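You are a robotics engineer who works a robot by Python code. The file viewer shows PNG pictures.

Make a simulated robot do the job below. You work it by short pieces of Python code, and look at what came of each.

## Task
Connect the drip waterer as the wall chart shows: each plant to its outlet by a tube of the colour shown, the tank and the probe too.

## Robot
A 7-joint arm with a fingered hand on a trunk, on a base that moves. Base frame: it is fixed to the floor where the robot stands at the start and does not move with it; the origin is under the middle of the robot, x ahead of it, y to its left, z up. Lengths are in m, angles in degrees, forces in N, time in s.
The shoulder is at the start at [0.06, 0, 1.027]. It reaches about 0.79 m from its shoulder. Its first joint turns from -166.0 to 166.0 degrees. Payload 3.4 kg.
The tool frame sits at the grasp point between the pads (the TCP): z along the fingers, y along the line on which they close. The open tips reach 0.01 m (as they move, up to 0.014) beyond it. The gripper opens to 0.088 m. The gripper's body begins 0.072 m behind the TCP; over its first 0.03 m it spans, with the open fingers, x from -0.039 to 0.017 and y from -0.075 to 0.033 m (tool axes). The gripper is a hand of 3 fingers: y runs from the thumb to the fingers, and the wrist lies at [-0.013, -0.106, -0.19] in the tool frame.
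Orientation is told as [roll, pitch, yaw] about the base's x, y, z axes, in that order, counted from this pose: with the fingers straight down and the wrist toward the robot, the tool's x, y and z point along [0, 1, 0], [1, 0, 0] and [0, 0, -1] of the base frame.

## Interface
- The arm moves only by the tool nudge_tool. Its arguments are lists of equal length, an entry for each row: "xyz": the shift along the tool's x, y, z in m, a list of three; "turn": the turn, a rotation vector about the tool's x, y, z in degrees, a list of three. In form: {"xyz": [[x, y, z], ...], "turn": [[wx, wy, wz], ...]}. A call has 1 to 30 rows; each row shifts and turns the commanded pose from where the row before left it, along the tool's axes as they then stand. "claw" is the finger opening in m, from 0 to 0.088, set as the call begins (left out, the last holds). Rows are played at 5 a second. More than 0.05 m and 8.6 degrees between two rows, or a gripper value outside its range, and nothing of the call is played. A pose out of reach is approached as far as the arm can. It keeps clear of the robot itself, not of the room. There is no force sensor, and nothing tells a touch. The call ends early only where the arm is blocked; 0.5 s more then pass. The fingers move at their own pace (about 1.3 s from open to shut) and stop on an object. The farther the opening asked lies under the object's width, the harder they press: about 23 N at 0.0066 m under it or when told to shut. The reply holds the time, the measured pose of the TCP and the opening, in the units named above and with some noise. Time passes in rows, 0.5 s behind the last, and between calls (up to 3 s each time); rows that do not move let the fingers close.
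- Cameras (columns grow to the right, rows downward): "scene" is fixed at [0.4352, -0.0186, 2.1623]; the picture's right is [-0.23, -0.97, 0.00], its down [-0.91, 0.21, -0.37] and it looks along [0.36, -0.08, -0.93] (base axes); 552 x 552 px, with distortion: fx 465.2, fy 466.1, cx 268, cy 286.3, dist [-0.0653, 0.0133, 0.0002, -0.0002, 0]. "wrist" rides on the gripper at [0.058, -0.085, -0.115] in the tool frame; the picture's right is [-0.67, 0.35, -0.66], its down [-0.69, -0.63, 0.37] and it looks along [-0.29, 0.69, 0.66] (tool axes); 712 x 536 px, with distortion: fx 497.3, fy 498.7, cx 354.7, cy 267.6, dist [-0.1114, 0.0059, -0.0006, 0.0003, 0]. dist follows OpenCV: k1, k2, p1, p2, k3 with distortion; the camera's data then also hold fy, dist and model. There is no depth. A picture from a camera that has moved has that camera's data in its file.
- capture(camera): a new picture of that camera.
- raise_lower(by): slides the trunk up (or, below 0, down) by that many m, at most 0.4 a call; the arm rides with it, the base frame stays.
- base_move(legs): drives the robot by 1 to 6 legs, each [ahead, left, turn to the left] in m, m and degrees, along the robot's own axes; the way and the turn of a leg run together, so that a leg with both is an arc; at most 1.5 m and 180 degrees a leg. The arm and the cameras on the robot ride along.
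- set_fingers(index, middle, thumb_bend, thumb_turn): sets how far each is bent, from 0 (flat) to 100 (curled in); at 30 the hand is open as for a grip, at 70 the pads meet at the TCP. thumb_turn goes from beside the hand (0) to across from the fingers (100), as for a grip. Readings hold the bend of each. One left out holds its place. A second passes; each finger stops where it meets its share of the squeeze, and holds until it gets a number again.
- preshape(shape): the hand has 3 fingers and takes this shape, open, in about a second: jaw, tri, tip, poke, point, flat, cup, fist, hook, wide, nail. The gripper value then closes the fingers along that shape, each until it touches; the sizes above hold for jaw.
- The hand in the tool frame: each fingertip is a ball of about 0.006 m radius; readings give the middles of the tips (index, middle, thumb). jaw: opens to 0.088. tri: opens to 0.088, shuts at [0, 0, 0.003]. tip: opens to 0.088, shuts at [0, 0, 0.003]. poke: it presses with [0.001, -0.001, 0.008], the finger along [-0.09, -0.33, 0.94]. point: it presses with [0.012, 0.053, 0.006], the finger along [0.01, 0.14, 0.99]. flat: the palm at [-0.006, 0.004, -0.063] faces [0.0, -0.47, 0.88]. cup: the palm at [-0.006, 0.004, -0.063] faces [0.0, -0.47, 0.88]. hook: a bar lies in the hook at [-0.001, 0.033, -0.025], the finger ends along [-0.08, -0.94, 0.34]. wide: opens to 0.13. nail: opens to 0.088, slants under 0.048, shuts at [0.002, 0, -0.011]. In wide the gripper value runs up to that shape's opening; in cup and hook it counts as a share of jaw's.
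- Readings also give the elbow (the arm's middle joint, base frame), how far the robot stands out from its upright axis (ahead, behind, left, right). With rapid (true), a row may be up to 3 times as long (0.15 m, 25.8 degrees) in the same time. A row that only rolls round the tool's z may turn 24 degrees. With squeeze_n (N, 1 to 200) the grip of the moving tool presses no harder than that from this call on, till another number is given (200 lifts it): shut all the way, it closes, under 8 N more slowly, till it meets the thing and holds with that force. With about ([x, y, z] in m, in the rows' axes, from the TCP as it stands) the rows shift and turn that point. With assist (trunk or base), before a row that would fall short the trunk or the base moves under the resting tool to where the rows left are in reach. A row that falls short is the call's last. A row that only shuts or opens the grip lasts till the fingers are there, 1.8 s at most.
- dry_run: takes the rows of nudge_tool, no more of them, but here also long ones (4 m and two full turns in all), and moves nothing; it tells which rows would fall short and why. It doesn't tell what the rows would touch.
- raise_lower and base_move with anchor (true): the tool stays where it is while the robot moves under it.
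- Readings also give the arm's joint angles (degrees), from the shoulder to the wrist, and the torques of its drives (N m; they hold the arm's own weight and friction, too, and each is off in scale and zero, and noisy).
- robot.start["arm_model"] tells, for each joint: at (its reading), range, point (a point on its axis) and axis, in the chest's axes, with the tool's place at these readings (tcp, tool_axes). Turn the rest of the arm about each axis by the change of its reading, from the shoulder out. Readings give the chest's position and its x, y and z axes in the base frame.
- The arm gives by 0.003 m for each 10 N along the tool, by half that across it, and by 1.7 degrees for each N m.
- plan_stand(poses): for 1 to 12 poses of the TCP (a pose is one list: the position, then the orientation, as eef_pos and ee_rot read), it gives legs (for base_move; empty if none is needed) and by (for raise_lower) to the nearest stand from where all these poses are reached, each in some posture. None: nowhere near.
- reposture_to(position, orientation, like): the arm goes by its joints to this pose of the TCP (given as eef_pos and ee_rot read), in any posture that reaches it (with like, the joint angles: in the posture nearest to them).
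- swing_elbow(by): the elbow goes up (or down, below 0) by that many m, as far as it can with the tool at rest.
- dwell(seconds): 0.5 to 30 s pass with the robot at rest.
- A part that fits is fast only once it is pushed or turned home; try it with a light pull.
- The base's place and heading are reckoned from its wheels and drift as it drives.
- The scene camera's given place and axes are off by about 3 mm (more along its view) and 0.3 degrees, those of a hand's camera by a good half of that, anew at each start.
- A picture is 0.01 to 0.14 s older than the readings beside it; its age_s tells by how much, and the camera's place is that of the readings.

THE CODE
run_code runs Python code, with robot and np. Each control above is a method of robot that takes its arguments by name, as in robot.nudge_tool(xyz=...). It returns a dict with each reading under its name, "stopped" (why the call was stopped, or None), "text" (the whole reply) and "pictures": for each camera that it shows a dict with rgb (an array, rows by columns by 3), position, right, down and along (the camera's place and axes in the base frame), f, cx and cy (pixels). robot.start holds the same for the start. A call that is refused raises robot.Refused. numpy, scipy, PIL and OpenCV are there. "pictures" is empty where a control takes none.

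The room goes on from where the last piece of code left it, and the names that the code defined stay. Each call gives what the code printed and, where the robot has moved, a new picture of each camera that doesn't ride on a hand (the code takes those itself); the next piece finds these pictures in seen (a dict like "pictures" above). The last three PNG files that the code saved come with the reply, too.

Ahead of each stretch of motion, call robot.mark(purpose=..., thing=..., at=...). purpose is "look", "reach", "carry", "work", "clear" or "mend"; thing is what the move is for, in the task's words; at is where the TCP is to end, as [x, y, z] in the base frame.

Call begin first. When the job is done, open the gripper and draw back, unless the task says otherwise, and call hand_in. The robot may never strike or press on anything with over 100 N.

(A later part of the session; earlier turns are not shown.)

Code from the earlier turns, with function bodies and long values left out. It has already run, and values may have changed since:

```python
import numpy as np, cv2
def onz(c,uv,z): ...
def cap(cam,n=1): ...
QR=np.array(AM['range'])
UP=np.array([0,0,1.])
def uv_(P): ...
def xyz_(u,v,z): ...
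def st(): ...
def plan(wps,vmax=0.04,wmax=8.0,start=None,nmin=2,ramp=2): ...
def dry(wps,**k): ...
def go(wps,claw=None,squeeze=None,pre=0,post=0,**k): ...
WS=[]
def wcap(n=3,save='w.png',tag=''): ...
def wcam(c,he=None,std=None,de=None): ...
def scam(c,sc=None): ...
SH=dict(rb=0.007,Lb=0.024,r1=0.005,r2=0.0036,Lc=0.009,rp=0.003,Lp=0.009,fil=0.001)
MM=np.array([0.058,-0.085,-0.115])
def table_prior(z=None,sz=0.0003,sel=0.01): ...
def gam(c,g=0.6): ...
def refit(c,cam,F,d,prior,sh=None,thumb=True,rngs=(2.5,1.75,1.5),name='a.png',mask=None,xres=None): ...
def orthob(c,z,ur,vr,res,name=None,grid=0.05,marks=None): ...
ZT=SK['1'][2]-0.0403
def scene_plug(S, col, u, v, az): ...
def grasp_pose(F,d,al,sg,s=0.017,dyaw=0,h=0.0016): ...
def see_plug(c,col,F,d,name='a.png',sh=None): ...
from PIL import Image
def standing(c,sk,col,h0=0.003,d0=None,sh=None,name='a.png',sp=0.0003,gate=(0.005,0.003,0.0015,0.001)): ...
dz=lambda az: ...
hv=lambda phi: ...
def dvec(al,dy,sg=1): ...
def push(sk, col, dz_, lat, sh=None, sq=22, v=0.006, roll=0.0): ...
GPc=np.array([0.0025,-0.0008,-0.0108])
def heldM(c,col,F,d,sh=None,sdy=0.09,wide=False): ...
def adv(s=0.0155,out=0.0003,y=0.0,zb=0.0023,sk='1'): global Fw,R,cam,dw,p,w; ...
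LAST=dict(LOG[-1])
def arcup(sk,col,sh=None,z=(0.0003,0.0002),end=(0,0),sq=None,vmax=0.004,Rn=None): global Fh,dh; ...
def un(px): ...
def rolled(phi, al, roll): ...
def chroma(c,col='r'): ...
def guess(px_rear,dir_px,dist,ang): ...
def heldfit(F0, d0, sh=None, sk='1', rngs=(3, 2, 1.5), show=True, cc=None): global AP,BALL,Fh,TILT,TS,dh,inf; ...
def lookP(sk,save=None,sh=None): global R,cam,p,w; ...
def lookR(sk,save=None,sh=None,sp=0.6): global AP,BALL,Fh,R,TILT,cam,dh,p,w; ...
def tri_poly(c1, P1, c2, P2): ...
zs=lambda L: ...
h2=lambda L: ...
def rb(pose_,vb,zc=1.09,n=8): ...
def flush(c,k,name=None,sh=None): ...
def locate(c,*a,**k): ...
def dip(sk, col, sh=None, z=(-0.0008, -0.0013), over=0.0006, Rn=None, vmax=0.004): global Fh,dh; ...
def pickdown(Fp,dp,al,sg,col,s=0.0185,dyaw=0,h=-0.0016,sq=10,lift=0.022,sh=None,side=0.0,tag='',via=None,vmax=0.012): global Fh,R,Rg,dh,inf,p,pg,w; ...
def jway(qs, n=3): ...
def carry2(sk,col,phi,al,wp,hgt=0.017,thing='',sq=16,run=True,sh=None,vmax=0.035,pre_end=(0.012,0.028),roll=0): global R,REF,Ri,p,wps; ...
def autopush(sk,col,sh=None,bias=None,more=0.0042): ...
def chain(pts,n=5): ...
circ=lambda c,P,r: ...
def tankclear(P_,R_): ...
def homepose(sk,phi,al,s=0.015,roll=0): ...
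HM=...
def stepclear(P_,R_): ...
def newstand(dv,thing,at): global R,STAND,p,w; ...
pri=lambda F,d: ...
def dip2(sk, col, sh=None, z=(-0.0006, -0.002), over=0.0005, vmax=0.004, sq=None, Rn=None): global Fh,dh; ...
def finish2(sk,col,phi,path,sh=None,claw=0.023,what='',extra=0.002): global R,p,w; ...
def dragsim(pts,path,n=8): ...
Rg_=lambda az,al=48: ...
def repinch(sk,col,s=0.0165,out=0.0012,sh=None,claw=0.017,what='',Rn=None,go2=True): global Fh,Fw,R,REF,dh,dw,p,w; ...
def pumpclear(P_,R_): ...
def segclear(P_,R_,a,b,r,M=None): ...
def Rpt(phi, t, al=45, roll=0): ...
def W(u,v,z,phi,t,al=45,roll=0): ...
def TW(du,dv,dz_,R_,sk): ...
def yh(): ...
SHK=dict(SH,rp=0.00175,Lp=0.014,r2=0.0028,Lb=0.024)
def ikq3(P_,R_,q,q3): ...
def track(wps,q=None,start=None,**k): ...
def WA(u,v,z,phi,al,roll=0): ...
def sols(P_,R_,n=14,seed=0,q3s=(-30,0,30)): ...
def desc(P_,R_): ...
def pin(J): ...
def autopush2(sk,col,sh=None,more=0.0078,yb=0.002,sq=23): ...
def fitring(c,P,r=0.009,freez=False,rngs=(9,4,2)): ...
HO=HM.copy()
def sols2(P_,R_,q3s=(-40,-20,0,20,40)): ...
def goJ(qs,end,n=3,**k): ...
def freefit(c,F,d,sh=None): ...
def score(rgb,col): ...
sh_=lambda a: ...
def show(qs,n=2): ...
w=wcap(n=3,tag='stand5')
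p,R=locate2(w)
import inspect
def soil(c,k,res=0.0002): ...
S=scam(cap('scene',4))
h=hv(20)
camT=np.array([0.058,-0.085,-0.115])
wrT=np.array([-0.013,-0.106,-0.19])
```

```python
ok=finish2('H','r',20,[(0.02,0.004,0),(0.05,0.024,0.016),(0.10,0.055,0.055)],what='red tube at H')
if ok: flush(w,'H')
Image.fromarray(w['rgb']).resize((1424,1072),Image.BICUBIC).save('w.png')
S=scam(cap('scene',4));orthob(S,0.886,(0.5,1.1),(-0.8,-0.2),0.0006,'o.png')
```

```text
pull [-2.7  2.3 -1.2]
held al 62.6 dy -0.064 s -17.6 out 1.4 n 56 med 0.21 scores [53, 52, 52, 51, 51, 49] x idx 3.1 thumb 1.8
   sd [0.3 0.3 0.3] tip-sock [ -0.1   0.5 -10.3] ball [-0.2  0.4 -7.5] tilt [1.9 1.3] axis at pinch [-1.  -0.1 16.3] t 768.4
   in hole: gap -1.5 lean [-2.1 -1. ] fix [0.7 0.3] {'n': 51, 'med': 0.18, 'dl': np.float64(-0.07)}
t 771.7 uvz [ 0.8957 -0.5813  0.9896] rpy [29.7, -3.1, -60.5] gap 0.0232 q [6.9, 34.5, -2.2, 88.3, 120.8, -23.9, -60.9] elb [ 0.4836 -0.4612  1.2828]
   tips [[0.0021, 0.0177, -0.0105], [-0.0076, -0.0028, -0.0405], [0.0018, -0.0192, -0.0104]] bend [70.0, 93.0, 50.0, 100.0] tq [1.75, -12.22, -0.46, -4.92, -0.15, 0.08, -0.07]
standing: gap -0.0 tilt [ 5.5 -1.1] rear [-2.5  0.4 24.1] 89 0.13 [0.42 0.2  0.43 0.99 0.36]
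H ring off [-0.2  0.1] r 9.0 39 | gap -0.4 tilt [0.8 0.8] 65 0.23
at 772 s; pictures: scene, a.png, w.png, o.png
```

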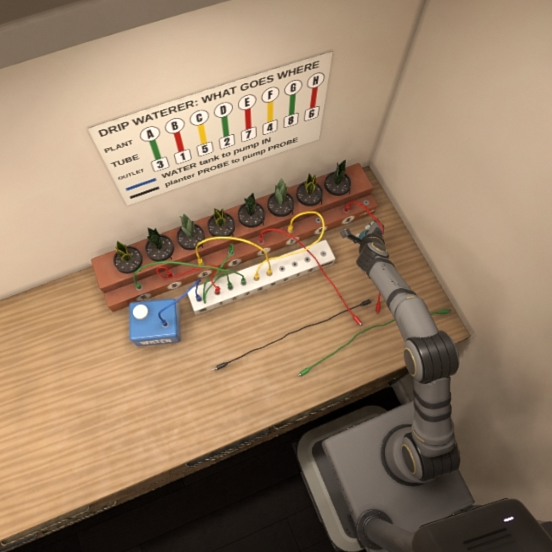

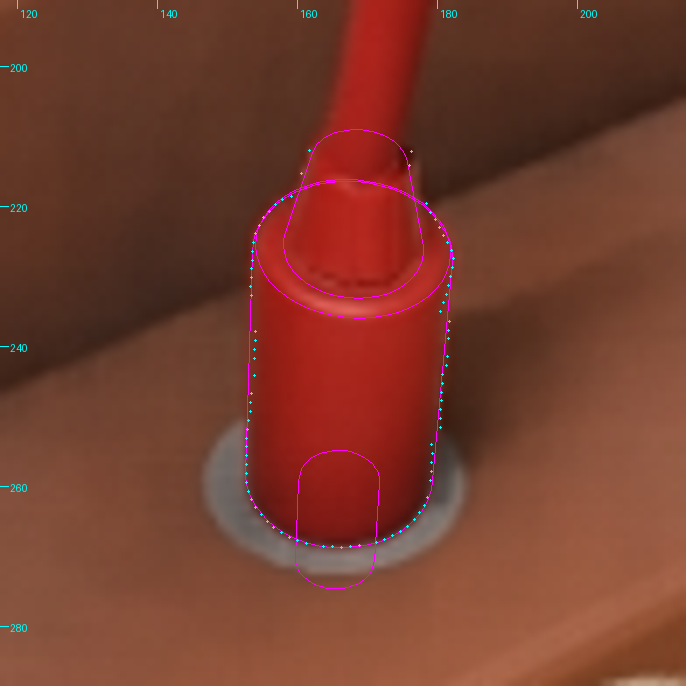

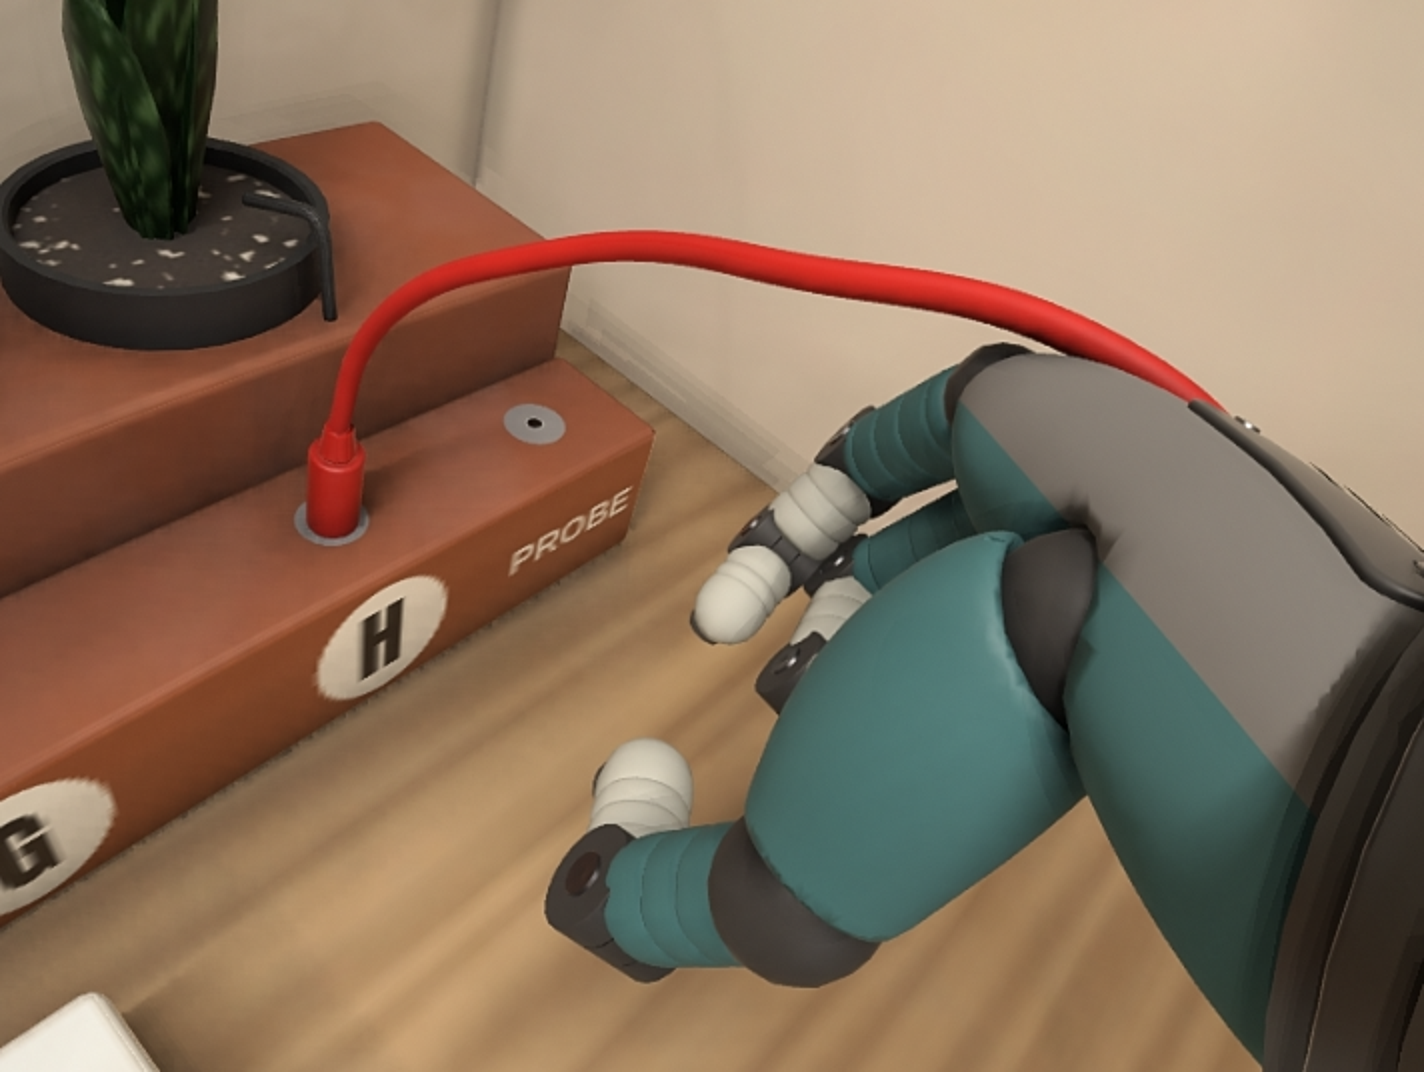

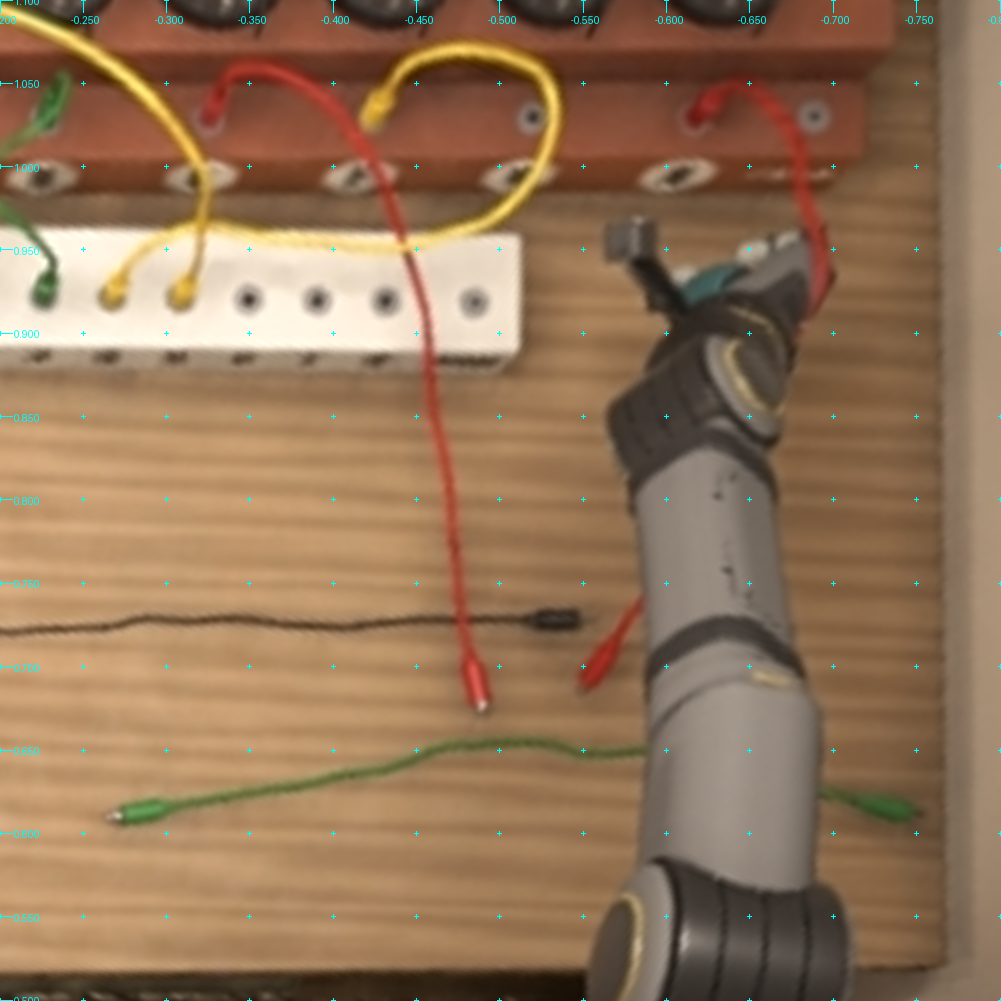

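```python
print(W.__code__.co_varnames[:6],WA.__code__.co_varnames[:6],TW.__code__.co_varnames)
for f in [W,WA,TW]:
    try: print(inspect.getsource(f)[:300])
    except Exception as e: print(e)
print(desc(p,R),LAST['joint angles'])
for az in (150,165):
    dp_=dz(az);Fp_=xyz_(0.69,-0.56,ZT+0.0064)+dp_*0.0124
    pg_,Rg0=grasp_pose(Fp_,dp_,45,-1,s=0.018,h=-0.0015);print('pick',az,desc(pg_,Rg0));sols2(pg_,Rg0)
for phi in (15,25,35):
    P_,R_=homepose('6',phi,50);print(phi,desc(P_,R_));sols2(P_,R_)
```

```text
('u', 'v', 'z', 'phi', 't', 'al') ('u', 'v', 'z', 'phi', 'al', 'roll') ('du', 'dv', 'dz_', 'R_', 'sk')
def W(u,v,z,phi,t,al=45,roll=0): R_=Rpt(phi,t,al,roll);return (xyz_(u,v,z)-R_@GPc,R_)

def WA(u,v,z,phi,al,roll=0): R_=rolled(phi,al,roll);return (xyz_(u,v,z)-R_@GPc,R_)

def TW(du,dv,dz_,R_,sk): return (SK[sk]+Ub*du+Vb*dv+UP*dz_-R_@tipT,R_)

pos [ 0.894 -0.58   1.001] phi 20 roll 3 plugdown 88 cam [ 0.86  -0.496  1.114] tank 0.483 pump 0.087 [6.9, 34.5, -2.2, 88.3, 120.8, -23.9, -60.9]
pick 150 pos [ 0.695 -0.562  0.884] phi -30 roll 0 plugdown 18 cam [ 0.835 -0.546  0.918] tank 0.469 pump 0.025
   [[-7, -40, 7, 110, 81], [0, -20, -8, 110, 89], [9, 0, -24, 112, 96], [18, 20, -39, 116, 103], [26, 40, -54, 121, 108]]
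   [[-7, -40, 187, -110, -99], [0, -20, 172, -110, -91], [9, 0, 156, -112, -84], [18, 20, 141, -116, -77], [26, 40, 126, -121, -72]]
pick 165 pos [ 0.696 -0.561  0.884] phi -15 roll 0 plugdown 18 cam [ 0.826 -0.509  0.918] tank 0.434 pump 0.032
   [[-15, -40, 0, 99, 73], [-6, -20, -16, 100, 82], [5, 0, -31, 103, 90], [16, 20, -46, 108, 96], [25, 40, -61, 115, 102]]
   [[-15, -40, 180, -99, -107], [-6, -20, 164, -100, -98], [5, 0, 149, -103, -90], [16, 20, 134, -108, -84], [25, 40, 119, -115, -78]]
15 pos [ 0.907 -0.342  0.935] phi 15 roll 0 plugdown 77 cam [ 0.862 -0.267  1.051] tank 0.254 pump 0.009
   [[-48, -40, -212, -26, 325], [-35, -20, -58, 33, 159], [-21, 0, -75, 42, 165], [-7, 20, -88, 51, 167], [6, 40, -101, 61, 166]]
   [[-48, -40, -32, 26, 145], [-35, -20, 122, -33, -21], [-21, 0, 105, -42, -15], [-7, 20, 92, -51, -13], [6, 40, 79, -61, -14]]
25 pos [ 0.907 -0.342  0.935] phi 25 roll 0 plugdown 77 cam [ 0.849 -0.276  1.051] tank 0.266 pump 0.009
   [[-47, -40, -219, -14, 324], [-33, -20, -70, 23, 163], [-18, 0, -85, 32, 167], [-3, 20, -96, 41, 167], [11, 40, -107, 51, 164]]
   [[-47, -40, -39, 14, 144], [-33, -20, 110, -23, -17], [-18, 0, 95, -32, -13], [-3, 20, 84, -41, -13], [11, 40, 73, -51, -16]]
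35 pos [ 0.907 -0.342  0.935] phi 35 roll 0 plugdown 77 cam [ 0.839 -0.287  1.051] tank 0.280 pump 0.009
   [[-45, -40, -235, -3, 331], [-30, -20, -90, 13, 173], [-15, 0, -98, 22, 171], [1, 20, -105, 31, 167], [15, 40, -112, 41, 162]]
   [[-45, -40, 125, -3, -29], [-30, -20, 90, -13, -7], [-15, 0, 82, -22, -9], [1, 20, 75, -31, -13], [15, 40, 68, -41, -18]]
at 772 s; pictures: none, as the robot has not moved
```

```python
print(QR.T,MM,GPc)
Fp,dp=scene_plug(S,'r',0.698,-0.558,150)
wps=[W(0.87,-0.53,1.005,18,0.93),W(0.81,-0.50,1.0,8,0.7),W(0.735,-0.515,0.985,-8,0.35),W(0.70,-0.545,0.965,-20,0.1)]
T_=track(wps,start=(p,R));print(T_[::2].round().astype(int))
x_,t_,poses=plan(wps,start=(p,R))
for P_,R_ in poses[::2]: print(desc(P_,R_),'low %.3f'%(min((P_+R_@m[:3])[2]-m[3] for m in HM)-ZT))
```

```text
[[-164.  -84. -147.    2. -164. -115. -172.]
 [ 164.  118.  147.  147.  164.  115.  172.]] [ 0.058 -0.085 -0.115] [ 0.0025 -0.0008 -0.0108]
plug [ 0.7013 -0.5592  0.8862] az 145
[[   4   33   -4   92  118  -22  -55    0]
 [  -6   26   -8  102  115  -25  -41    0]
 [  -6   24   -2  100  128  -46  -54    0]
 [  -5   27    1   94  138  -62  -64    0]
 [  -3   32    1   87  144  -77  -71    0]
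 [  -1   39    1   79  148  -91  -77    0]
 [   3   48    0   69  152 -102  -83    0]]
pos [ 0.889 -0.566  1.002] phi 19 roll 2 plugdown 85 cam [ 0.852 -0.484  1.117] tank 0.475 pump 0.083 low 0.116
pos [ 0.857 -0.519  1.005] phi 16 roll -0 plugdown 82 cam [ 0.823 -0.442  1.123] tank 0.447 pump 0.082 low 0.119
pos [ 0.816 -0.5    1.001] phi 9 roll -0 plugdown 82 cam [ 0.819 -0.415  1.118] tank 0.421 pump 0.094 low 0.115
pos [ 0.779 -0.503  0.996] phi 2 roll -1 plugdown 68 cam [ 0.82  -0.419  1.107] tank 0.419 pump 0.117 low 0.109
pos [ 0.747 -0.511  0.989] phi -5 roll -1 plugdown 55 cam [ 0.822 -0.434  1.086] tank 0.424 pump 0.140 low 0.102
pos [ 0.722 -0.523  0.979] phi -12 roll -1 plugdown 41 cam [ 0.826 -0.46   1.057] tank 0.430 pump 0.137 low 0.093
pos [ 0.703 -0.541  0.968] phi -19 roll -0 plugdown 29 cam [ 0.828 -0.494  1.025] tank 0.446 pump 0.105 low 0.081
at 772 s; pictures: none, as the robot has not moved
```

```python
wps=[W(0.87,-0.525,1.0,18,0.93),W(0.81,-0.495,0.995,8,0.7),W(0.735,-0.515,0.98,-8,0.35),W(0.705,-0.54,0.96,-20,0.12)]
r=dry(wps,start=(p,R))
if 'every row' in r['text']:
    robot.mark(purpose='reach',thing='free plug of the red tube from H',at=list(map(float,xyz_(0.70,-0.56,0.886))))
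    go(wps,start=(p,R));st()
    w=wcap(n=2,tag='R3 R way');p,R=locate(w)
    S=scam(cap('scene',4));orthob(S,0.886,(0.5,1.1),(-0.8,-0.2),0.0006,'o.png')
```

```text
14 rows: every row is in reach
fingertips at the last pose, as now bent (base frame): [[0.781, -0.434, 0.96], [0.794, -0.415, 0.99], [0.788, -0.398, 0.961]]
t 775.1 uvz [ 0.6954 -0.5396  0.9519] rpy [-34.2, 0.0, -100.2] gap 0.0232 q [2.0, 50.0, -2.2, 67.0, 153.3, -103.1, -83.1] elb [ 0.5307 -0.4446  1.2274]
   tips [[0.0021, 0.0177, -0.0105], [-0.0076, -0.0028, -0.0405], [0.0018, -0.0192, -0.0104]] bend [70.0, 93.0, 50.0, 100.0] tq [1.67, -12.27, -0.79, -4.28, -0.37, -0.44, -0.06]
at 775 s; pictures: scene, w.png, o.png
```

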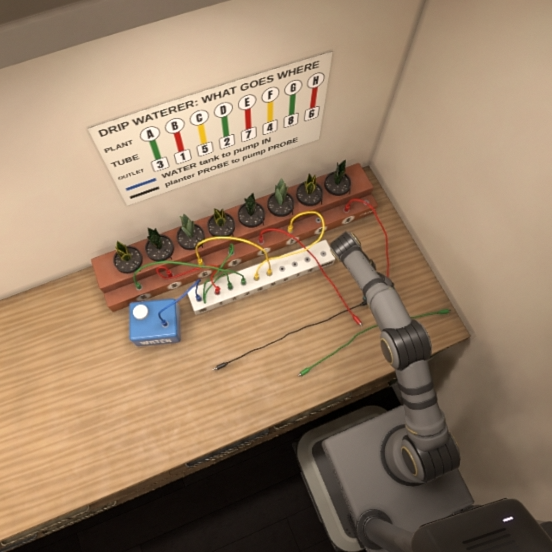

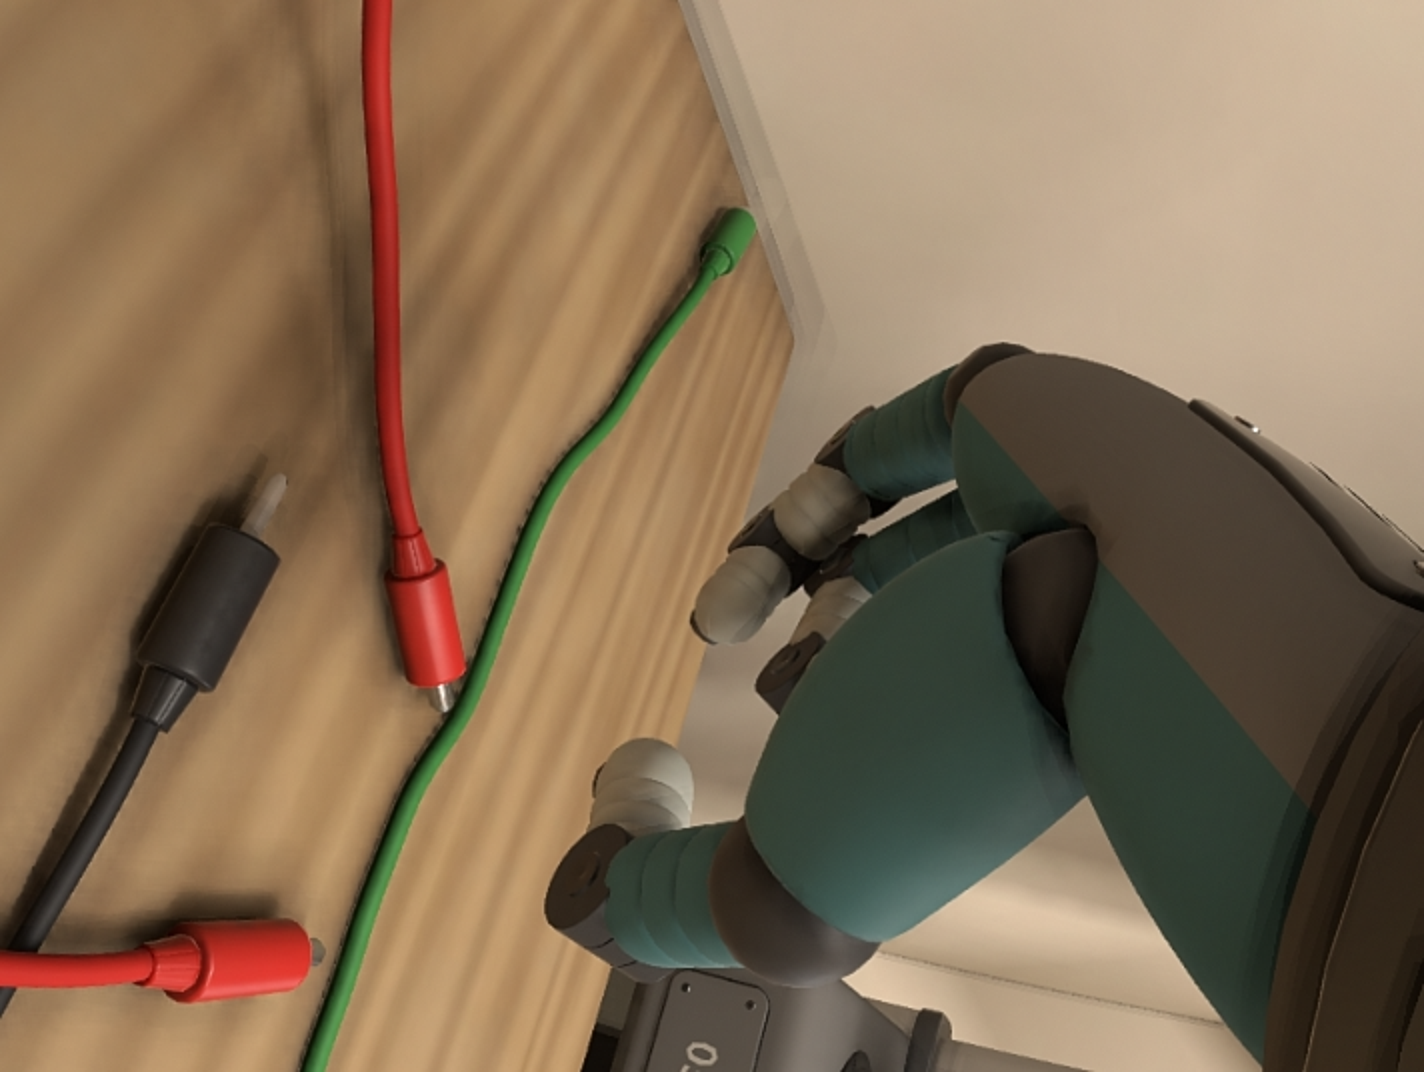

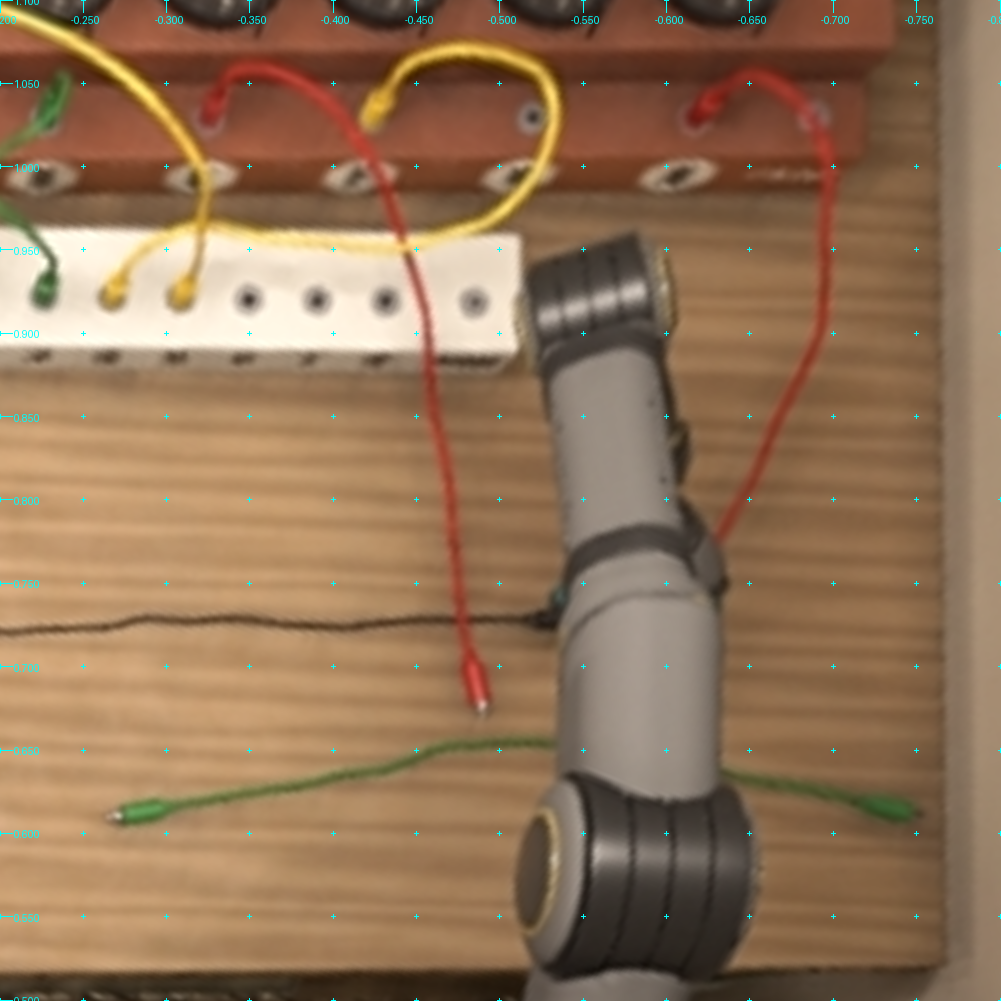

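```python
cam=wcam(w,de=w.get('de'))
def px2plug(a,b):
    A_,B_=onz(cam,np.array([a,b],float),ZT+0.0064);d=B_-A_;d/=np.linalg.norm(d);return B_,d
Fp,dp=px2plug((208,284),(218,338));print(uv_(Fp),uv_(dp))
Fp,dp=see_plug(w,'r',Fp,dp);Ff,df=freefit(w,Fp,dp)
Fe,de_=px2plug((96,480),(151,477));Fe,de_=see_plug(w,'r',Fe,de_,name='b.png')
Fk,dk=px2plug((88,334),(122,272));print(uv_(Fk),uv_(dk))
print(SH,SHK)
pri=table_prior(ZT+0.0064,0.0006,0.015);Fk,dk,ik_=refit(w,cam,Fk,dk,pri,rngs=(3.5,2.5,1.5),name='c.png',sh=SHK);print(uv_(Fk-dk*0.0124),uv_(dk),ik_)
gp_=np.array([(182,480),(203,400),(232,355),(262,275),(300,220),(350,145)],float)*[1,1];print(np.round([uv_(x) for x in onz(cam,gp_,ZT+0.003)],3))
```

```text
[ 0.6673 -0.5475  0.8862] [-0.7838  0.621   0.    ]
seen [ 0.6757 -0.5563  0.8844] az 144.2 el -0.5 moved [-1.7 -1.6 -1.9] h 4.6 99 0.25
free fit [ 0.6735 -0.5571  0.8827] shift [-2.1 -0.6 -1.7]
seen [ 0.689  -0.4841  0.8854] az -167.0 el -1.1 moved [ 3.5  1.  -1.1] h 5.6 94 0.15
[ 0.7274 -0.5446  0.8862] [-0.027  -0.9996  0.    ]
{'rb': 0.00645, 'Lb': 0.0243, 'r1': 0.0045, 'r2': 0.00305, 'Lc': 0.008, 'rp': 0.0028, 'Lp': 0.009, 'fil': 0.0006} {'rb': 0.00645, 'Lb': 0.024, 'r1': 0.0045, 'r2': 0.0028, 'Lc': 0.008, 'rp': 0.00175, 'Lp': 0.014, 'fil': 0.0006}
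[ 0.7278 -0.5322  0.8862] [-0.0106 -0.9999  0.0026] {'n': 96, 'med': 0.07, 'sd': array([0.26, 0.18, 0.35, 0.46, 0.92]), 'im': <PIL.Image.Image image mode=RGB size=584x584 at 0x7F7B228000F0>}
[[ 0.65  -0.49   0.883]
 [ 0.656 -0.523  0.883]
 [ 0.649 -0.547  0.883]
 [ 0.65  -0.588  0.883]
 [ 0.637 -0.631  0.883]
 [ 0.614 -0.708  0.883]]
at 775 s; pictures: a.png, b.png, c.png
```

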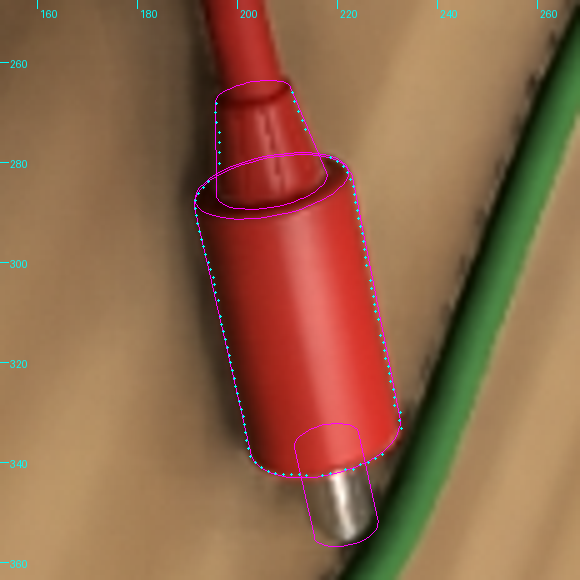

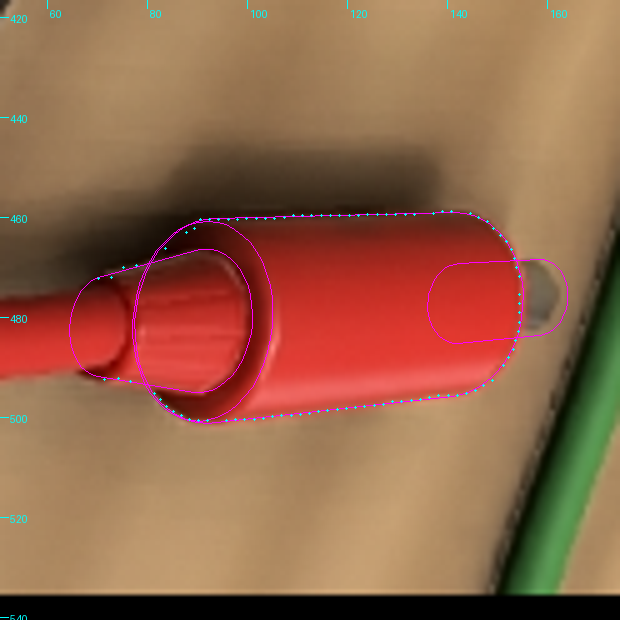

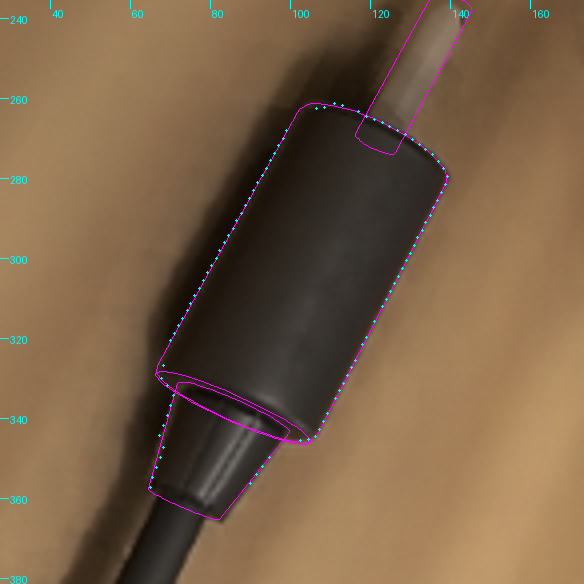

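```python
def toplane(c,F,d):
    o=wcam(c,de=c.get('de'))['position'];C_=F-d*0.0124;C2=o+(C_-o)*((ZT+0.0064-o[2])/(C_[2]-o[2]));return F+C2-C_,d
Fp,dp=toplane(w,Fp,dp);print(uv_(Fp-dp*0.0124))
for al,dy_ in ((45,0),(46,6),(48,0),(48,6),(50,0)):
    pg_,Rg0=grasp_pose(Fp,dp,al,-1,s=0.018,h=-0.0015,dyaw=dy_)
    T_=track([(pg_+UP*0.03,Rg0),(pg_,Rg0)],start=(p,R))
    print(al,dy_,T_[-1].round(),'black',segclear(pg_,Rg0,(0.7278,-0.52,0.8862),(0.7278,-0.545,0.8862),0.0065,HO),'green',segclear(pg_,Rg0,(0.649,-0.547,0.883),(0.65,-0.588,0.883),0.003,HO),'pump',pumpclear(pg_,Rg0)[0])
```

```text
[ 0.6778 -0.5555  0.8862]
45 0 [   9.   68.   -3.   53.  162. -111.  -80.    0.] black 0.001 green 0.0094 pump 0.0353
46 6 [   8.   67.   -2.   55.  159. -109.  -84.    0.] black 0.0027 green 0.0122 pump 0.0347
48 0 [   9.   71.   -4.   49.  163. -114.  -83.    0.] black 0.0003 green 0.0094 pump 0.0363
48 6 [   8.   69.   -2.   52.  159. -112.  -86.    0.] black 0.002 green 0.0122 pump 0.0337
50 0 [   9.   73.   -5.   46.  164. -115.  -85.   10.] black -0.0003 green 0.0095 pump 0.0369
at 775 s; pictures: none, as the robot has not moved
```

```python
pg_,Rg0=grasp_pose(Fp,dp,45,-1,s=0.018,h=-0.0015,dyaw=6)
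go([(pg_+UP*0.034-dp*0.008,Rg0)],start=(p,R),vmax=0.02);st()
w=wcap(n=2,tag='R3 R hover');p,R=locate(w)
Fp,dp=see_plug(w,'r',Fp,dp);freefit(w,Fp,dp)
```

```text
t 776.4 uvz [ 0.6795 -0.56    0.9125] rpy [-44.9, 0.0, -110.0] gap 0.0232 q [9.7, 63.9, 0.9, 53.9, 155.2, -112.7, -84.6] elb [ 0.5533 -0.4797  1.1708]
   tips [[0.0021, 0.0177, -0.0105], [-0.0076, -0.0028, -0.0405], [0.0018, -0.0192, -0.0104]] bend [70.0, 93.0, 50.0, 100.0] tq [1.64, -13.03, -0.52, -4.14, -0.29, -0.54, 0.02]
seen [ 0.6753 -0.5562  0.8849] az 144.2 el -0.3 moved [-2.5 -0.7 -1.3] h 5.1 87 0.21
free fit [ 0.6739 -0.5563  0.8843] shift [-1.3  0.1 -0.5]
at 776 s; pictures: scene, w.png, a.png
```

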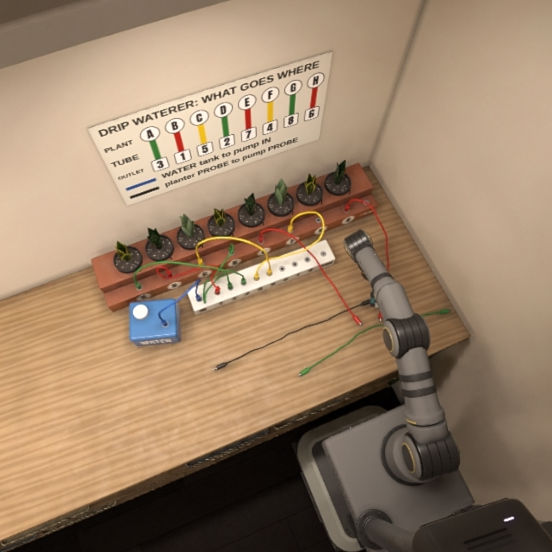

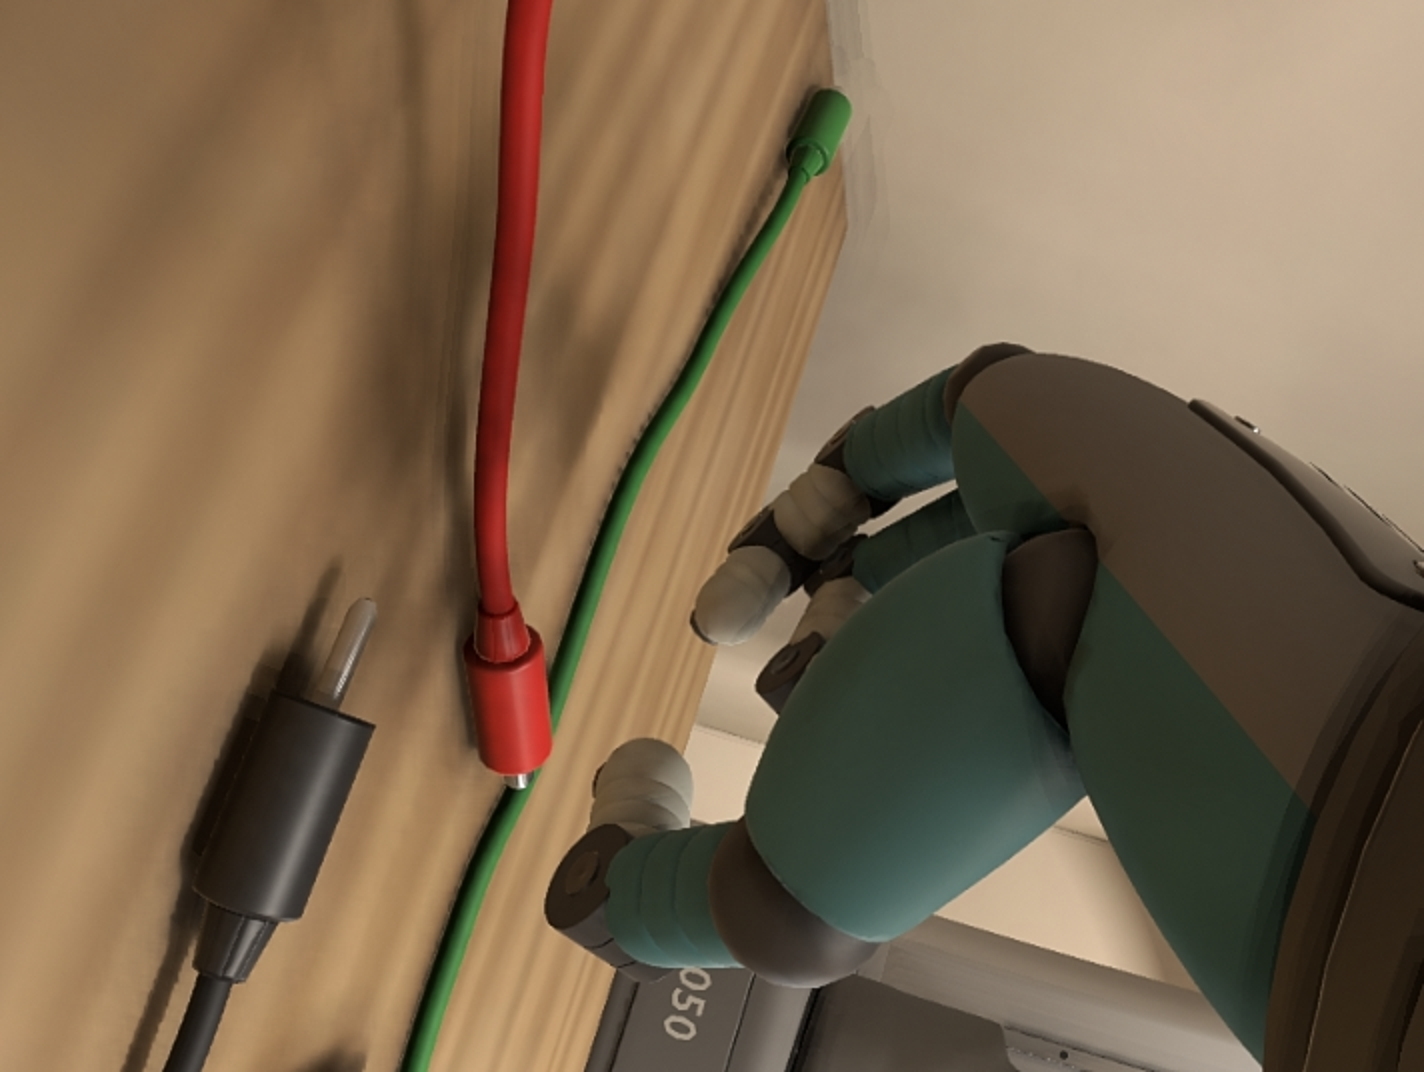

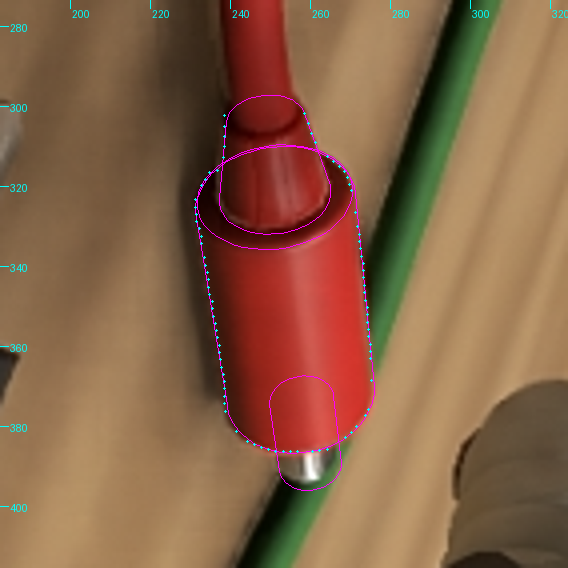

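```python
pickdown(Fp,dp,45,-1,'r',s=0.018,h=-0.0012,sq=14,dyaw=6,tag='R3 R')
Image.fromarray(w['rgb']).resize((1424,1072),Image.BICUBIC).save('w.png')
```

```text
down force [-0.1  0.3 -5. ] closed [ 1.8  2.7 -8.5] gap 0.0134
t 780.3 uvz [ 0.6714 -0.5544  0.8997] rpy [-45.0, 0.0, -110.3] gap 0.008 q [11.9, 62.8, 5.5, 58.4, 153.4, -110.9, -80.8] elb [ 0.5492 -0.4859  1.1747]
   tips [[0.0032, 0.0089, -0.01], [-0.0071, -0.0031, -0.0483], [0.0011, -0.0127, -0.0119]] bend [74.0, 100.0, 50.0, 100.0] tq [1.07, -12.85, -0.14, -4.21, -0.19, -0.56, -0.01]
held al 45.9 dy 0.011 s -16.4 out 2.2 n 51 med 0.17 scores [49, 48, 46, 46, 39, 0] x idx 3.2 thumb 1.1
at 780 s; pictures: scene, a.png, w.png
```

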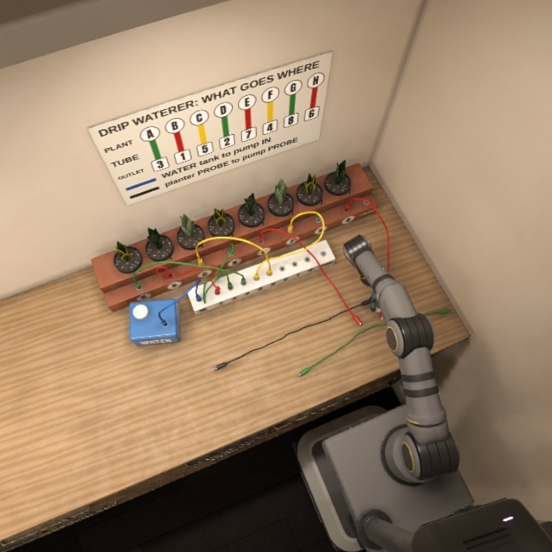

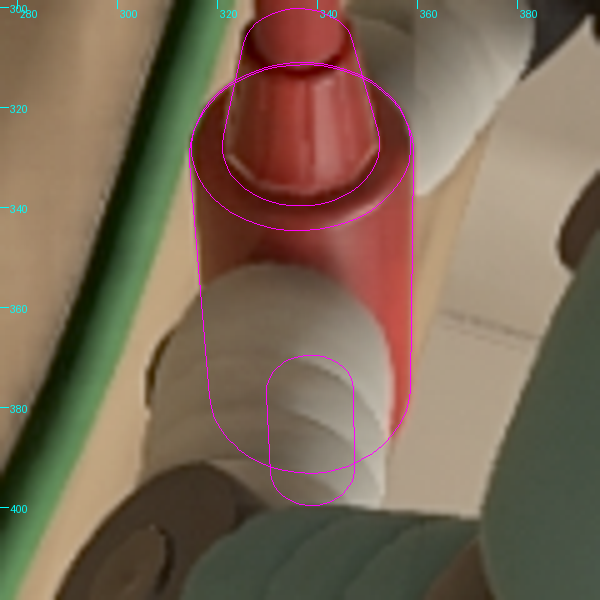

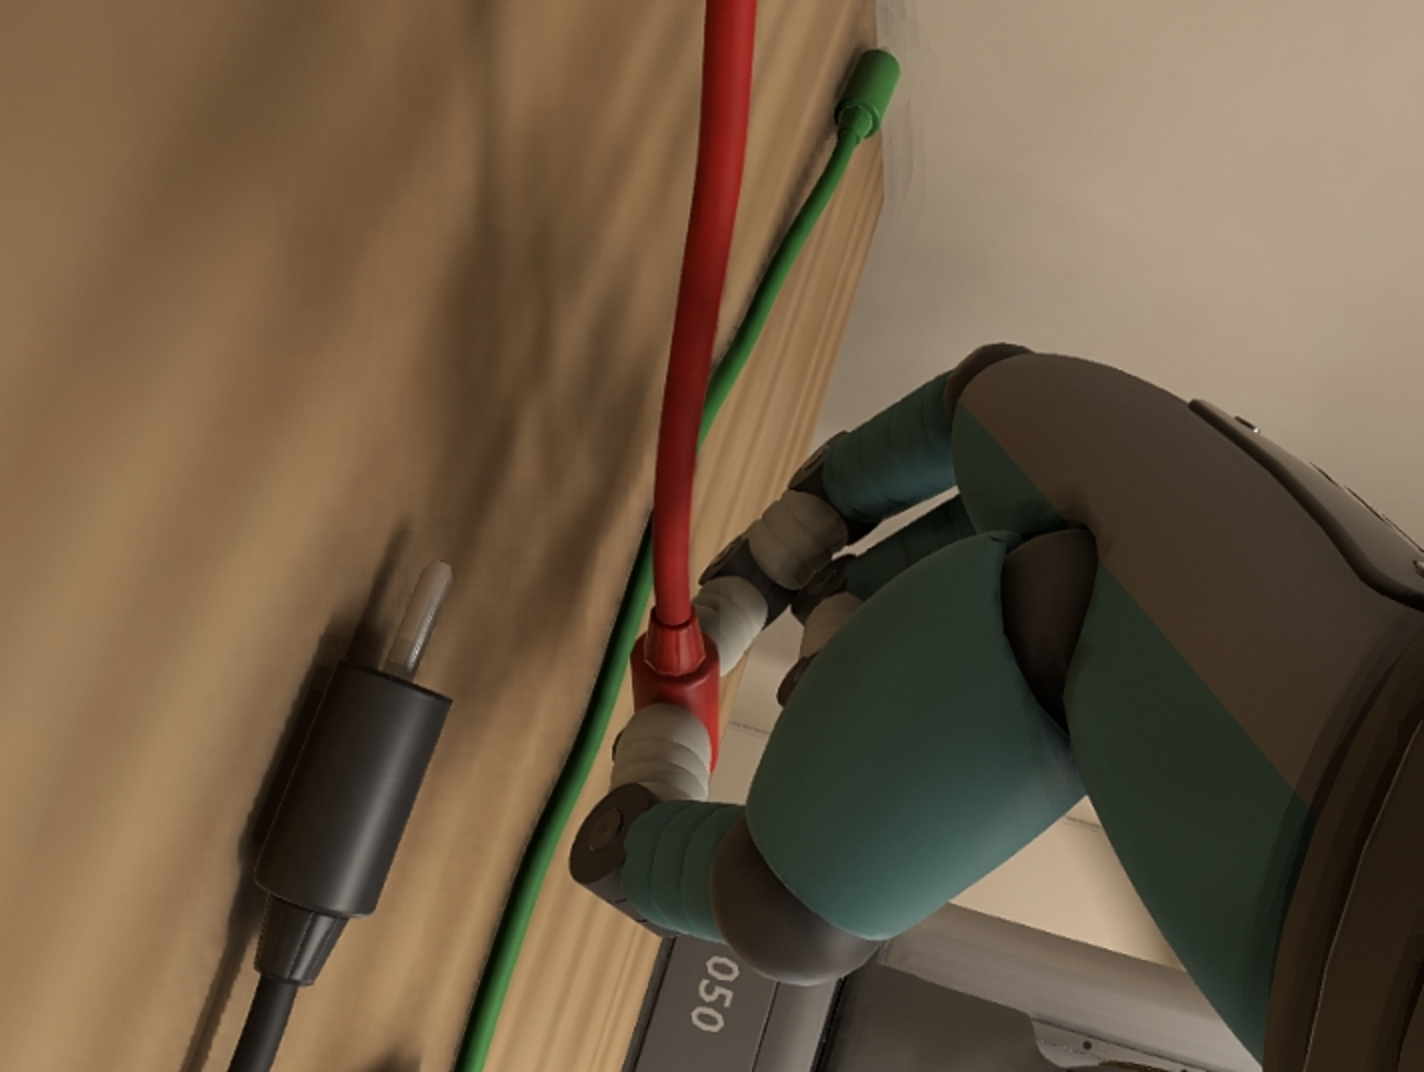

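```python
for i,col in ((218,'r'),(225,'g'),(236,'y'),(246,'g'),(263,'y'),(275,'y'),(288,'b'),(297,'b'),(309,'b'),(318,'r'),(319,'r'),(320,'r'),(len(WS)-1,'r')):
    c=WS[i];d0=dvec(45,0,-1);mid=(c['tips'][0]+c['tips'][2])/2
    print(i,c['tag'],np.round(c['tips'][[0,2]]*1e3,1).tolist(),end=' ')
    try: heldM(c,col,mid+d0*0.017,d0)
    except Exception as e: print(e)
ims=[np.array(Image.fromarray(gam(WS[i],0.7) if not isinstance(gam(WS[i],0.7),dict) else gam(WS[i],0.7)['rgb']).crop((290,290,390,410)).resize((300,360),Image.BICUBIC)) for i in (218,225,236,246,263,275,318,len(WS)-1)]
Image.fromarray(np.vstack([np.hstack(ims[:4]),np.hstack(ims[4:])])).save('a.png')
```

```text
218 R2L lifted [[2.2, 8.5, -9.8], [1.5, -12.7, -12.3]] held al 48.1 dy 0.005 s -15.2 out 1.4 n 44 med 0.16 scores [45, 43, 42, 41, 41, 17] x idx 2.2 thumb 1.5
225 G1R lifted [[2.5, 10.0, -11.6], [1.4, -10.8, -11.8]] held al 44.4 dy 0.011 s -18.4 out 1.5 n 56 med 0.13 scores [45, 39, 27, 17, 16, 15] x idx 2.5 thumb 1.4
236 Y2R lifted [[2.6, 9.0, -10.5], [2.1, -11.7, -12.4]] held al 48.2 dy -0.072 s -17.0 out 1.3 n 54 med 0.19 scores [45, 44, 44, 43, 40, 34] x idx 2.6 thumb 2.1
246 G1L lifted [[4.1, 8.1, -9.6], [1.6, -12.9, -12.1]] held al 47.3 dy -0.045 s -20.0 out 2.0 n 39 med 0.10 scores [37, 36, 36, 35, 24, 14] x idx 4.1 thumb 1.6
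263 Y1 near lifted [[2.8, 7.1, -9.2], [2.0, -14.3, -11.2]] held al 45.0 dy -0.024 s -18.2 out 1.3 n 54 med 0.15 scores [50, 48, 44, 35, 33, 29] x idx 2.8 thumb 2.0
275 Y1 far lifted [[2.6, 9.4, -11.3], [2.4, -12.1, -11.5]] held al 48.5 dy 0.041 s -13.5 out -0.1 n 63 med 0.14 scores [56, 55, 55, 53, 53, 25] x idx 2.6 thumb 2.4
288 blue R lifted [[2.8, 9.2, -11.0], [2.1, -12.5, -12.1]] held al 46.1 dy 0.010 s -17.6 out 0.8 n 56 med 0.07 scores [57, 55, 55, 54, 54, 43] x idx 2.8 thumb 2.1
297 blue L lifted [[3.1, 0.9, -10.2], [0.7, -6.4, -12.2]] held al 47.3 dy 0.093 s -18.2 out 0.3 n 24 med 0.21 scores [4, 3, 3, 2] x idx 3.1 thumb 0.7
309 blue R2 lifted [[3.5, 10.1, -11.5], [2.2, -11.6, -12.3]] held al 45.5 dy 0.067 s -16.7 out 1.1 n 58 med 0.14 scores [49, 46, 45, 21, 13, 12] x idx 3.5 thumb 2.2
318 R3 L lifted [[3.0, 9.1, -11.9], [2.4, -12.0, -12.4]] held al 45.0 dy -0.010 s -18.5 out 1.8 n 52 med 0.29 scores [44, 44, 42, 40, 25, 11] x idx 3.0 thumb 2.4
319 R3 L lifted [[2.6, 7.7, -10.6], [2.3, -13.2, -12.1]] held al 43.9 dy -0.005 s -17.1 out 0.8 n 51 med 0.21 scores [42, 42, 41, 41, 41, 40] x idx 2.6 thumb 2.3
320 R3 up [[3.1, 7.6, -10.0], [2.3, -13.2, -12.1]] held al 58.0 dy -0.085 s -17.3 out 0.8 n 45 med 0.08 scores [49, 49, 48, 48, 48, -1] x idx 3.1 thumb 2.3
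330 R3 R lifted [[3.2, 8.9, -10.0], [1.1, -12.7, -11.9]] held al 45.9 dy 0.011 s -16.4 out 2.2 n 51 med 0.17 scores [49, 48, 46, 46, 39, 0] x idx 3.2 thumb 1.1
at 780 s; pictures: a.png
```

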